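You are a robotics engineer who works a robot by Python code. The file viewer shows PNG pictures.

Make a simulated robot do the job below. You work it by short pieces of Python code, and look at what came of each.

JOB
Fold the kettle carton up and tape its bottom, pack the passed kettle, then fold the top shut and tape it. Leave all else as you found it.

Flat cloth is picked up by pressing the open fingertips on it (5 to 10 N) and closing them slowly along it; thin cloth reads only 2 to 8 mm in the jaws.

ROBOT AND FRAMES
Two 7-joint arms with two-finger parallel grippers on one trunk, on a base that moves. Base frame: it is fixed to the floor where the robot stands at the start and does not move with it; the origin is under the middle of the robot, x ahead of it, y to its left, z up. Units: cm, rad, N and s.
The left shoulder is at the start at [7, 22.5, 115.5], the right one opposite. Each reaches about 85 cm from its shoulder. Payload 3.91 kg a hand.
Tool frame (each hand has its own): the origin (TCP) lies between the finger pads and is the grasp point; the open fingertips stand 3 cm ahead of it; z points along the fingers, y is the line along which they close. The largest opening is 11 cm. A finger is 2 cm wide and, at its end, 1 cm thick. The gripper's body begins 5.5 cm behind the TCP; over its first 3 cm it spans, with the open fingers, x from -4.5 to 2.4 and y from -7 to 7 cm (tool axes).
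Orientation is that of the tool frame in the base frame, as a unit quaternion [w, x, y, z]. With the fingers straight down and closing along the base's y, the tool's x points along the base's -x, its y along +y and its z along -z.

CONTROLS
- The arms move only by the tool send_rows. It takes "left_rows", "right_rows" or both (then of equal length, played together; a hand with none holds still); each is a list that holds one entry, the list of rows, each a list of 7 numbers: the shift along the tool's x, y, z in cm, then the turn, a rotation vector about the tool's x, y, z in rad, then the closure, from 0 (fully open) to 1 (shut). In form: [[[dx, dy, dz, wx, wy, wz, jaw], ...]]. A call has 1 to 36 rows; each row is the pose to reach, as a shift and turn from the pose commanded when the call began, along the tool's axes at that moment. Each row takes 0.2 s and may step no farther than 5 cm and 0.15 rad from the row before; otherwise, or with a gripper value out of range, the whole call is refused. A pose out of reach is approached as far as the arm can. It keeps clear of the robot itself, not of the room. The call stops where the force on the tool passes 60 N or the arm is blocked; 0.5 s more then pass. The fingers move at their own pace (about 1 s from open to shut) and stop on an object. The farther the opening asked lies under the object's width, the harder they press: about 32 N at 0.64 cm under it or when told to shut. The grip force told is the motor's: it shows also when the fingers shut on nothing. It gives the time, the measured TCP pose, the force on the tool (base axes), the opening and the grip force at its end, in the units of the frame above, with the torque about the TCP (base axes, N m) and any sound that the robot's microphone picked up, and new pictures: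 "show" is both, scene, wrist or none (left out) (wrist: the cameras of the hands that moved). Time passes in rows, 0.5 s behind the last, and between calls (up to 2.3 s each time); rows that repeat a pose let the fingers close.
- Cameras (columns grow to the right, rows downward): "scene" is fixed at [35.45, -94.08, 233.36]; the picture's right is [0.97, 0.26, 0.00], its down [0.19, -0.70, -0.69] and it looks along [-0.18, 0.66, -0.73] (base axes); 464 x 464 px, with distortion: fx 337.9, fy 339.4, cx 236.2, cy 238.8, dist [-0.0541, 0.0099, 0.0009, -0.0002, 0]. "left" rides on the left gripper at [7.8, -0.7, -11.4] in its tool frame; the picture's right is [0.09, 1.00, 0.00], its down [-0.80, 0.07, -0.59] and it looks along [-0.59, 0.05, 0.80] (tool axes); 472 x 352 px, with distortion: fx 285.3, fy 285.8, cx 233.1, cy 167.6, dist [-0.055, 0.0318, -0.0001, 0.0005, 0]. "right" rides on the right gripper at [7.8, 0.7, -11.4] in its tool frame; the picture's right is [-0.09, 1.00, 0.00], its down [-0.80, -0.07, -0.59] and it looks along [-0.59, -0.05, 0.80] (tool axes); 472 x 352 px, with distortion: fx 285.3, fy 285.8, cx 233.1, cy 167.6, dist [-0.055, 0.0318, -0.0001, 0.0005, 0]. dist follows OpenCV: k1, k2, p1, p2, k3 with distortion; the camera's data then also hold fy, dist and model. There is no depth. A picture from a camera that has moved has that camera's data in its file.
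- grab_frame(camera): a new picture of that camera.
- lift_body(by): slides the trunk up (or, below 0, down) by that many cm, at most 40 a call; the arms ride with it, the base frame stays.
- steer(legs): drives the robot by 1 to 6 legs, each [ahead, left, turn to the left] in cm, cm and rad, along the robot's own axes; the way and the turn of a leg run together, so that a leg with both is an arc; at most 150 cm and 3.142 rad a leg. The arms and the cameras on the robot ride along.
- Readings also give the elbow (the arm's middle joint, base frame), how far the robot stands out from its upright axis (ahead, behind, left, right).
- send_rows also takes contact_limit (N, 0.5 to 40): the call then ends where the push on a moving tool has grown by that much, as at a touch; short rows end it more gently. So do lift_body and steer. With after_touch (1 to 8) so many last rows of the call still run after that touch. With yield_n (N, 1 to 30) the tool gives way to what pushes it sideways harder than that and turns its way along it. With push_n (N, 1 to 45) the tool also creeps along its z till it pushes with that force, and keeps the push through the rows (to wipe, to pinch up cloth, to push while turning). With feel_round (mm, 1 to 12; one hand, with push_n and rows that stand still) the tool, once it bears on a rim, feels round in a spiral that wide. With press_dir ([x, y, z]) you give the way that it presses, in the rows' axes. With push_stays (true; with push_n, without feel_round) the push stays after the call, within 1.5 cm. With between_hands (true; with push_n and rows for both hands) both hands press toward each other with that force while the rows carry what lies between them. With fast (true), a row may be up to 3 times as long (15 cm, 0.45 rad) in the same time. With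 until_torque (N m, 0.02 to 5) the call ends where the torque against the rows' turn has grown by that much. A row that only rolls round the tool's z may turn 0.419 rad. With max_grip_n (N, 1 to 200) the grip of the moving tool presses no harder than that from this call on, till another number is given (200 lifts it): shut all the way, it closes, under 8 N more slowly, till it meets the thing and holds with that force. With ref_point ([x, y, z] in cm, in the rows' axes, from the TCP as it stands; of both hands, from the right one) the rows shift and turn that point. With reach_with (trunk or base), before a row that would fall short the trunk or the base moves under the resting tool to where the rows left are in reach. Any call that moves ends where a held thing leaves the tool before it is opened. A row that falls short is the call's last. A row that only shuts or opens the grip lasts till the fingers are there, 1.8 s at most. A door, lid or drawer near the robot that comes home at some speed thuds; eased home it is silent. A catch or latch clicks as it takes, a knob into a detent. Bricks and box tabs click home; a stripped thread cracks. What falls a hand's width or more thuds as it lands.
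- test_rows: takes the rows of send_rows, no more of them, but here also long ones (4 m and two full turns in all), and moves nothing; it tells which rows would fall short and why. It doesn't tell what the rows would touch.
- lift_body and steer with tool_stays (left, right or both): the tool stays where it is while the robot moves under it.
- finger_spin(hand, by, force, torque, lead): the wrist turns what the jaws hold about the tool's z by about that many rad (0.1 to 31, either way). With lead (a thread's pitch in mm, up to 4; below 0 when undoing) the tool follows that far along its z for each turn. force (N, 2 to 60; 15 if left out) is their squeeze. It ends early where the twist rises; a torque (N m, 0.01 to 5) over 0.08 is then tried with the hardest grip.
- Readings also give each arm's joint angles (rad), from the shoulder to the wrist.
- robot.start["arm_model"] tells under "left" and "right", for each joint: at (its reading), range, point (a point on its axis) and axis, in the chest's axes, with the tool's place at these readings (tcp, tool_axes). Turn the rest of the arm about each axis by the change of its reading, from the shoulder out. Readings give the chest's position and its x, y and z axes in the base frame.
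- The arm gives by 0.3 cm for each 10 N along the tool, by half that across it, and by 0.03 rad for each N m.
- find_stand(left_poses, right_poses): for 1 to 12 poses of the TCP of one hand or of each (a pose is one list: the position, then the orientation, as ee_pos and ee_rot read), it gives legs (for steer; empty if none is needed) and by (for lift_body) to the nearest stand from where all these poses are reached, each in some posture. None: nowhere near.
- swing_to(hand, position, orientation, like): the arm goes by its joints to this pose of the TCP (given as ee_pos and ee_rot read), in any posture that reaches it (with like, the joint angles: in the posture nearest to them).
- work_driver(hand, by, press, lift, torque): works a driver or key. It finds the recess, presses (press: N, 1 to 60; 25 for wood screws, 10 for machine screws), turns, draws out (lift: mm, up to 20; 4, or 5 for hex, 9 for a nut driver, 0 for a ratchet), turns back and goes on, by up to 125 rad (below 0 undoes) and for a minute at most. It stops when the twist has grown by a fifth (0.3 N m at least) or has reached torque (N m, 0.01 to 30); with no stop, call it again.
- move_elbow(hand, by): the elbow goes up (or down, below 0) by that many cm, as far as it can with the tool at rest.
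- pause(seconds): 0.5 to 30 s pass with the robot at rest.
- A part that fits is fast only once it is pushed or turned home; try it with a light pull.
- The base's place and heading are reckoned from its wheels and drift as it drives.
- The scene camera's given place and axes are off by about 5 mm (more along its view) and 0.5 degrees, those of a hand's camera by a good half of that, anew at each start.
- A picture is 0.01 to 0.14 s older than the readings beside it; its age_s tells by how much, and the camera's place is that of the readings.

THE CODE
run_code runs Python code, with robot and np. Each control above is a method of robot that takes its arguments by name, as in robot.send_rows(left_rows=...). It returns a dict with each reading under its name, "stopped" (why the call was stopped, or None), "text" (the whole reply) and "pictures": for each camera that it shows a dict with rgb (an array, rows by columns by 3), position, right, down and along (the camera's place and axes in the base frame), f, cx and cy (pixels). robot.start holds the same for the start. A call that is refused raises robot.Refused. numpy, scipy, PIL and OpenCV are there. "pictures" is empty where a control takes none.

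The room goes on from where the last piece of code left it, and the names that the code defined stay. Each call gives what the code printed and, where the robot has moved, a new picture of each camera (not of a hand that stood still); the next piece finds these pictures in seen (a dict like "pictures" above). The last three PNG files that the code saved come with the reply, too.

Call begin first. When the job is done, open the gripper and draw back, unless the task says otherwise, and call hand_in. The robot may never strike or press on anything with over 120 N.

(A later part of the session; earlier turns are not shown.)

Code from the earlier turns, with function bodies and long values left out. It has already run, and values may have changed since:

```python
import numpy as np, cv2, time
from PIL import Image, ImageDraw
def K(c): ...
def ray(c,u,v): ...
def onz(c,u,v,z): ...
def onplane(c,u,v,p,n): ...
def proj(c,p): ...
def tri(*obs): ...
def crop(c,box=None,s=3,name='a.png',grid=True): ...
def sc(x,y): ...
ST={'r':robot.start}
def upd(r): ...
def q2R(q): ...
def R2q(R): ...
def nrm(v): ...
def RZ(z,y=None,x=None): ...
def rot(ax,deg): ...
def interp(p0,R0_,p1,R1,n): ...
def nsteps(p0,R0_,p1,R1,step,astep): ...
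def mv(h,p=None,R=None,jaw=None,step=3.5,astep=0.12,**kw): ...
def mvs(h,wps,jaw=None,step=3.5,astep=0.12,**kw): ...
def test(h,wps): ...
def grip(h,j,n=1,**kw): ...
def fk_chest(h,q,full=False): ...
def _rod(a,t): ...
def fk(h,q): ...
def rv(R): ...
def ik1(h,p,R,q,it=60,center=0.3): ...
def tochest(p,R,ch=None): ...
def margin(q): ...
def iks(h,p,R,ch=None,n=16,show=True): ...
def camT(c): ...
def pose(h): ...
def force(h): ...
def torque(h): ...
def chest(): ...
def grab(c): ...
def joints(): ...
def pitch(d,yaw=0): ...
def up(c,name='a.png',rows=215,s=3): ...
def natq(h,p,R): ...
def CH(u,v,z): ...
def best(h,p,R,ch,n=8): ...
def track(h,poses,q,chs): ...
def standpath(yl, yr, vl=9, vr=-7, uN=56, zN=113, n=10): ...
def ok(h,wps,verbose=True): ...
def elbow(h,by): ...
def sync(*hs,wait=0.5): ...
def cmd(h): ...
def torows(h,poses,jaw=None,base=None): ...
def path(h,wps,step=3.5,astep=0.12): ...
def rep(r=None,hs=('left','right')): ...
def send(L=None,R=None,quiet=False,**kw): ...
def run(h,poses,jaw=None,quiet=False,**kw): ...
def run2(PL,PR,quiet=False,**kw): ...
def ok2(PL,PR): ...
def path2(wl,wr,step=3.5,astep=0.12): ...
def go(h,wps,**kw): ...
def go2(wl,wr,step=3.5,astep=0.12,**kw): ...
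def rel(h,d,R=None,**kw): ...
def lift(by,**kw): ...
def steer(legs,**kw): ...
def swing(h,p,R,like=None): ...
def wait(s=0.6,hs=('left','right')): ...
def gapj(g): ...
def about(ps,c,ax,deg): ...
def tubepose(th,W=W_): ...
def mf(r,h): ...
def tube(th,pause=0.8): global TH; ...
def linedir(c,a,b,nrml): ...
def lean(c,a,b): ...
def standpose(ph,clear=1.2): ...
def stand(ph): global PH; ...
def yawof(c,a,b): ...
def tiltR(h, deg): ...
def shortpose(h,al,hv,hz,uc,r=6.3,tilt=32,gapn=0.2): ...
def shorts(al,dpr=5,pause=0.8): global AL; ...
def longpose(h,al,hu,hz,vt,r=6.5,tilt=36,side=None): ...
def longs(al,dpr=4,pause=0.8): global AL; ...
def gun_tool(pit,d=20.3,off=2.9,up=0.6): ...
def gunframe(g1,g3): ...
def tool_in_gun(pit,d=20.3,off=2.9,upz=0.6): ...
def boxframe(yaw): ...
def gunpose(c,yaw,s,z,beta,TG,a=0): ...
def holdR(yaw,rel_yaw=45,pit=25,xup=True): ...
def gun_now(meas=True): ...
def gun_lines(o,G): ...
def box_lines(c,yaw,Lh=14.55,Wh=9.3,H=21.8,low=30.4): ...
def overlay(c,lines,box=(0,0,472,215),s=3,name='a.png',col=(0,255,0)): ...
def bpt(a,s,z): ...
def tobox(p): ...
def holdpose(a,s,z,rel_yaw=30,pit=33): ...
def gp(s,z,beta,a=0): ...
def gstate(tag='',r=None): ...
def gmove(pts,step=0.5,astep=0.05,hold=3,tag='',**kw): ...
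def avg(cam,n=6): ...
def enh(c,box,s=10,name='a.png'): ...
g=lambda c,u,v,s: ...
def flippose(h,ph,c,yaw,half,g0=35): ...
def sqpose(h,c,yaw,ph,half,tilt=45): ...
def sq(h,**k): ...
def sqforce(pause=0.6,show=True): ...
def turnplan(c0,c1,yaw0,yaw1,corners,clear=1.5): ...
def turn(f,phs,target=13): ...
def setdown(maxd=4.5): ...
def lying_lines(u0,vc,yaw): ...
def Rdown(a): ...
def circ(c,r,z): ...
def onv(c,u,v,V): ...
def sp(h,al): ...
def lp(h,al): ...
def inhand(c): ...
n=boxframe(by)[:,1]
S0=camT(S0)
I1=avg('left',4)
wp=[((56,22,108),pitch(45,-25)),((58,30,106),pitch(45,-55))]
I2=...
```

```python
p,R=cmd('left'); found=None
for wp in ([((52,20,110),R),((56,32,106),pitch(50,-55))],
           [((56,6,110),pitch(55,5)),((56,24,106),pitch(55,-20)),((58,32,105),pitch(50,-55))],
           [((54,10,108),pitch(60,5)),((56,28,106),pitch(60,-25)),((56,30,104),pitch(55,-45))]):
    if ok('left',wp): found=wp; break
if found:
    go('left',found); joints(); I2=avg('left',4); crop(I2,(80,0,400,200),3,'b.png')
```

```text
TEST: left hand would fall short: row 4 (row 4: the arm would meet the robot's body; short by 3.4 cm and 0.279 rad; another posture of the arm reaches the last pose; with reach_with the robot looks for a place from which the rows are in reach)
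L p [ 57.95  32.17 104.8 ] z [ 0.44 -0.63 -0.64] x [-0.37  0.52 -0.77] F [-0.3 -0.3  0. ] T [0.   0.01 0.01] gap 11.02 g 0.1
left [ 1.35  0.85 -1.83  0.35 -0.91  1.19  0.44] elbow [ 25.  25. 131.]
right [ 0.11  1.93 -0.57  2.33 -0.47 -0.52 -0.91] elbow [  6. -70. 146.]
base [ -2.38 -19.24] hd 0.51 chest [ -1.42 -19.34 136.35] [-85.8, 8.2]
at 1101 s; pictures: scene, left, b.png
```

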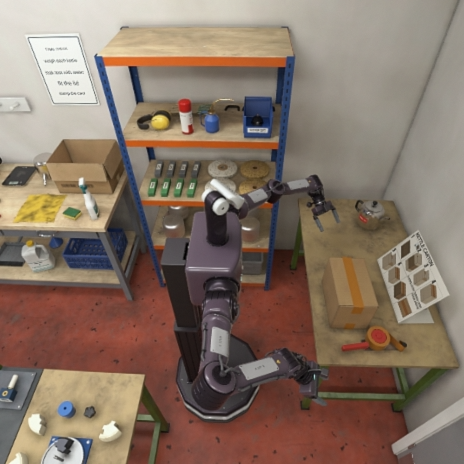

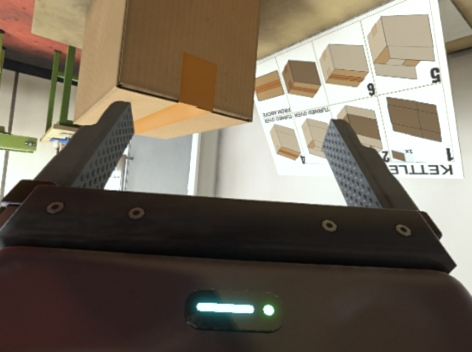

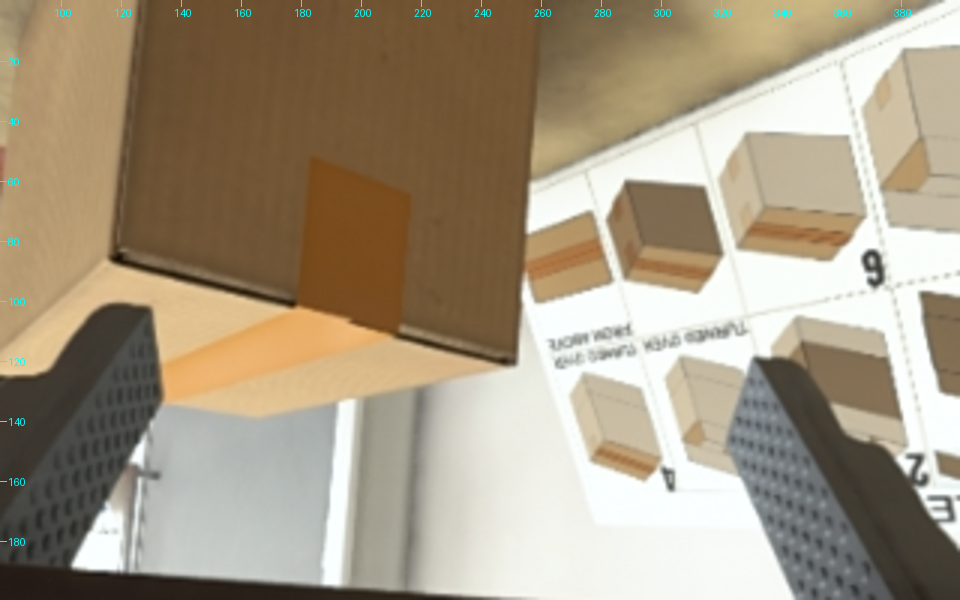

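```python
print(tobox(onplane(I2,183,52,bpt(0,14.5,0),n)),tobox(onplane(I2,178.5,101,bpt(0,14.5,0),n)))
go('left',[((50,28,112),pitch(45,-25)),((42,24,113),pitch(35,-10))]); grip('right',0,3); joints()
r=wait(4)
SF=avg('scene',4)
a=np.concatenate([S0['rgb'],SF['rgb']],1); Image.fromarray(a).resize((1856,928),Image.BICUBIC).save('a.png')
b=np.concatenate([S0['rgb'][180:380,290:464],SF['rgb'][180:380,290:464]],1); Image.fromarray(b).resize((348*4,800),Image.BICUBIC).save('b.png')
print(ST['r'].get('stops so far'))
```

```text
[-2.21 14.5  -6.29] [-2.21 14.5  -0.43]
L p [ 41.76  24.03 113.13] z [ 0.57 -0.1  -0.82] x [-0.81  0.14 -0.57] F [-0.2  0.4 -0.8] T [-0.01 -0.01  0.  ] gap 11.02 g 0.0
R p [ 41.84 -57.26 109.59] z [ 0.64 -0.12 -0.76] x [ 0.75 -0.14  0.65] F [ 0.3 -0.1 -1.2] T [-0.02 -0.03  0.02] gap 11.01 g 0.1
  extra {'left_mean force': [-0.16, -0.06, 0.05], 'right_mean force': [0.19, 0.13, 0.06]}
left [ 0.92  1.89 -1.11  2.13 -0.72 -0.01  1.7 ] elbow [ -1.  32. 142.]
right [ 0.11  1.93 -0.57  2.33 -0.47 -0.51 -0.91] elbow [  6. -70. 146.]
base [ -2.38 -19.24] hd 0.51 chest [ -1.63 -19.44 136.3 ] [-85.8, 8.2]
L p [ 41.78  24.04 113.11] z [ 0.57 -0.1  -0.82] x [-0.81  0.14 -0.57] F [ 0.2 -0.8 -0.3] T [-0.01  0.    0.  ] gap 11.02 g 0.0
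R p [ 41.84 -57.26 109.59] z [ 0.64 -0.12 -0.76] x [ 0.75 -0.14  0.65] F [ 0.3 -0.6  0. ] T [ 0.03 -0.01 -0.01] gap 11.01 g 0.1
  extra {'left_mean force': [-0.02, -0.06, -0.09], 'right_mean force': [-0.13, -0.02, 0.11]}
1
at 1109 s; pictures: scene, right, left, a.png, b.png
```

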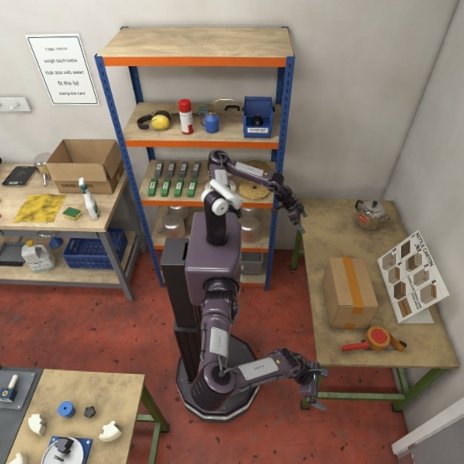

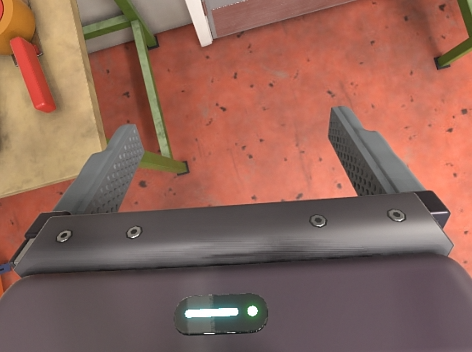

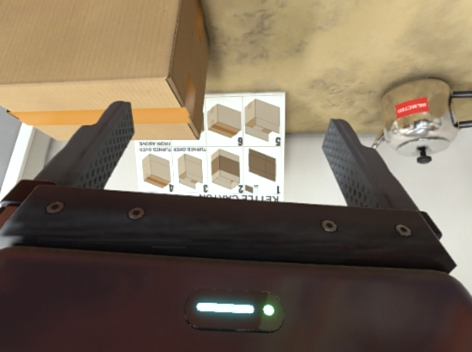

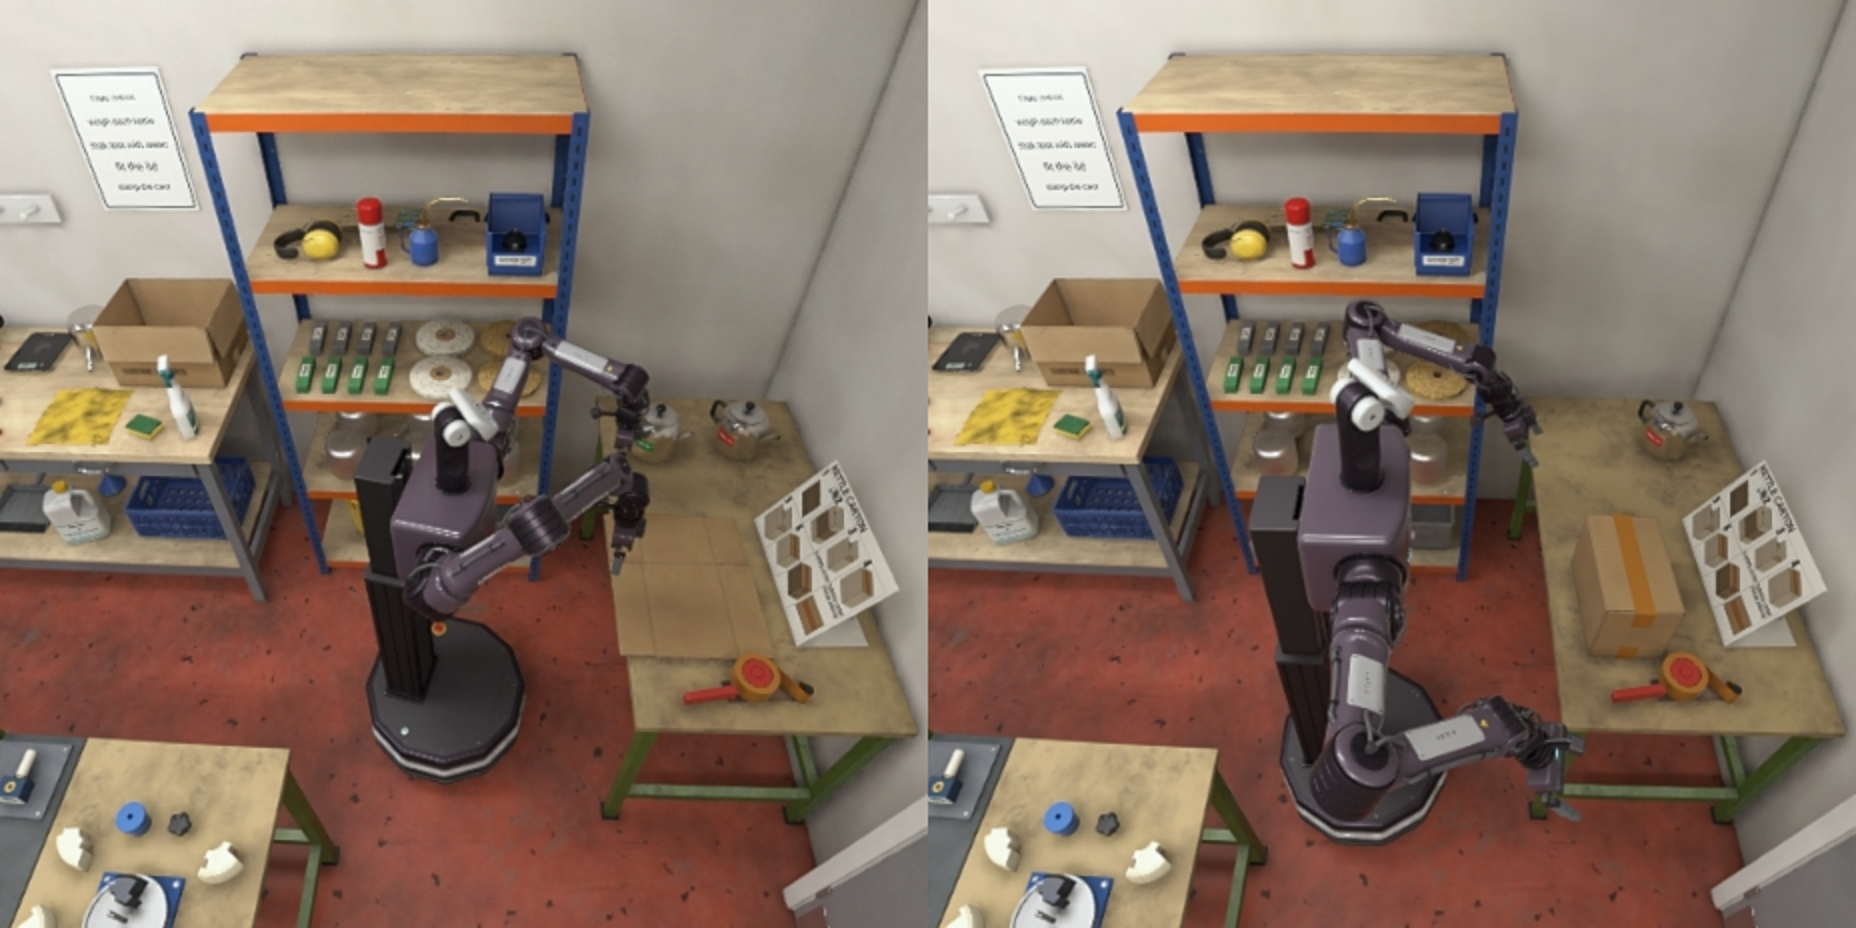

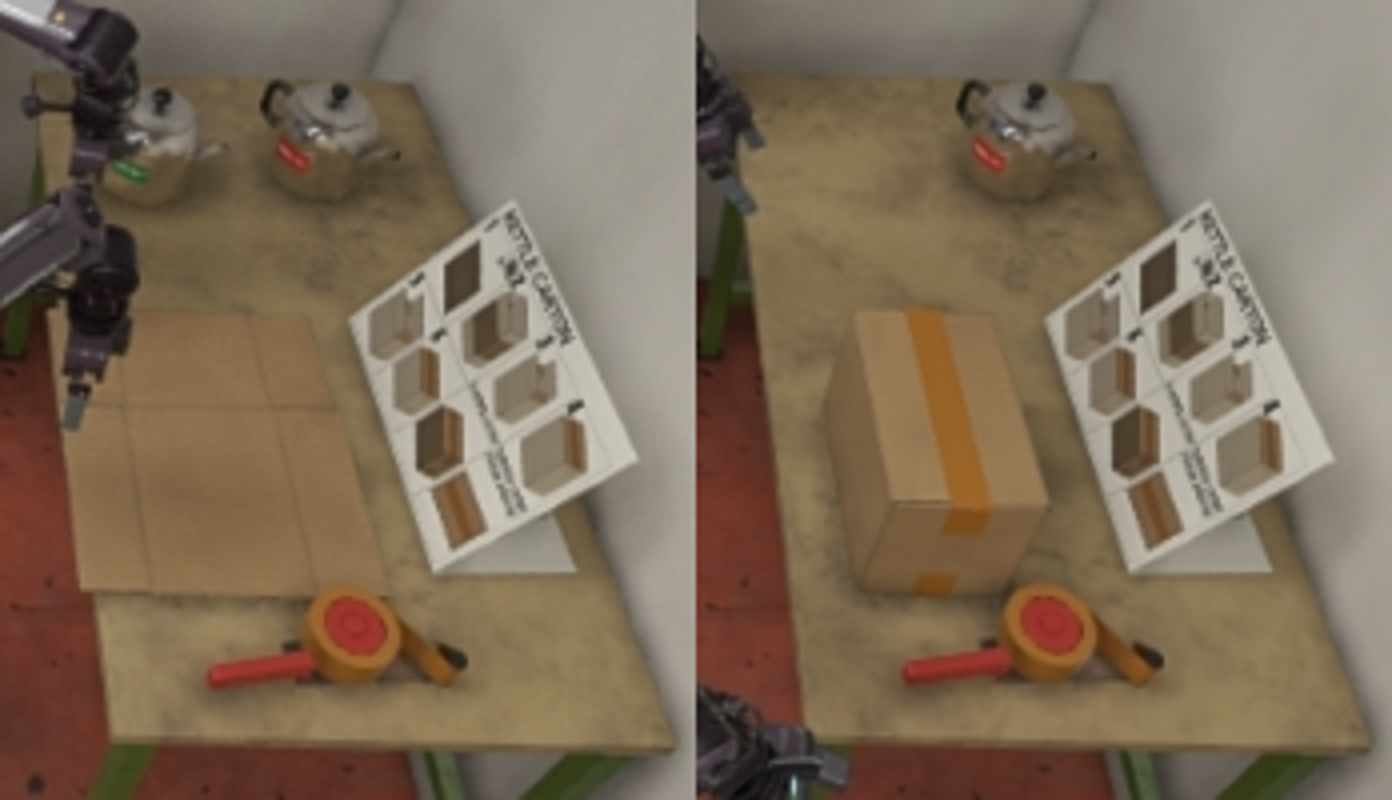

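Request:
hand_in()

```text
Handed in.
```

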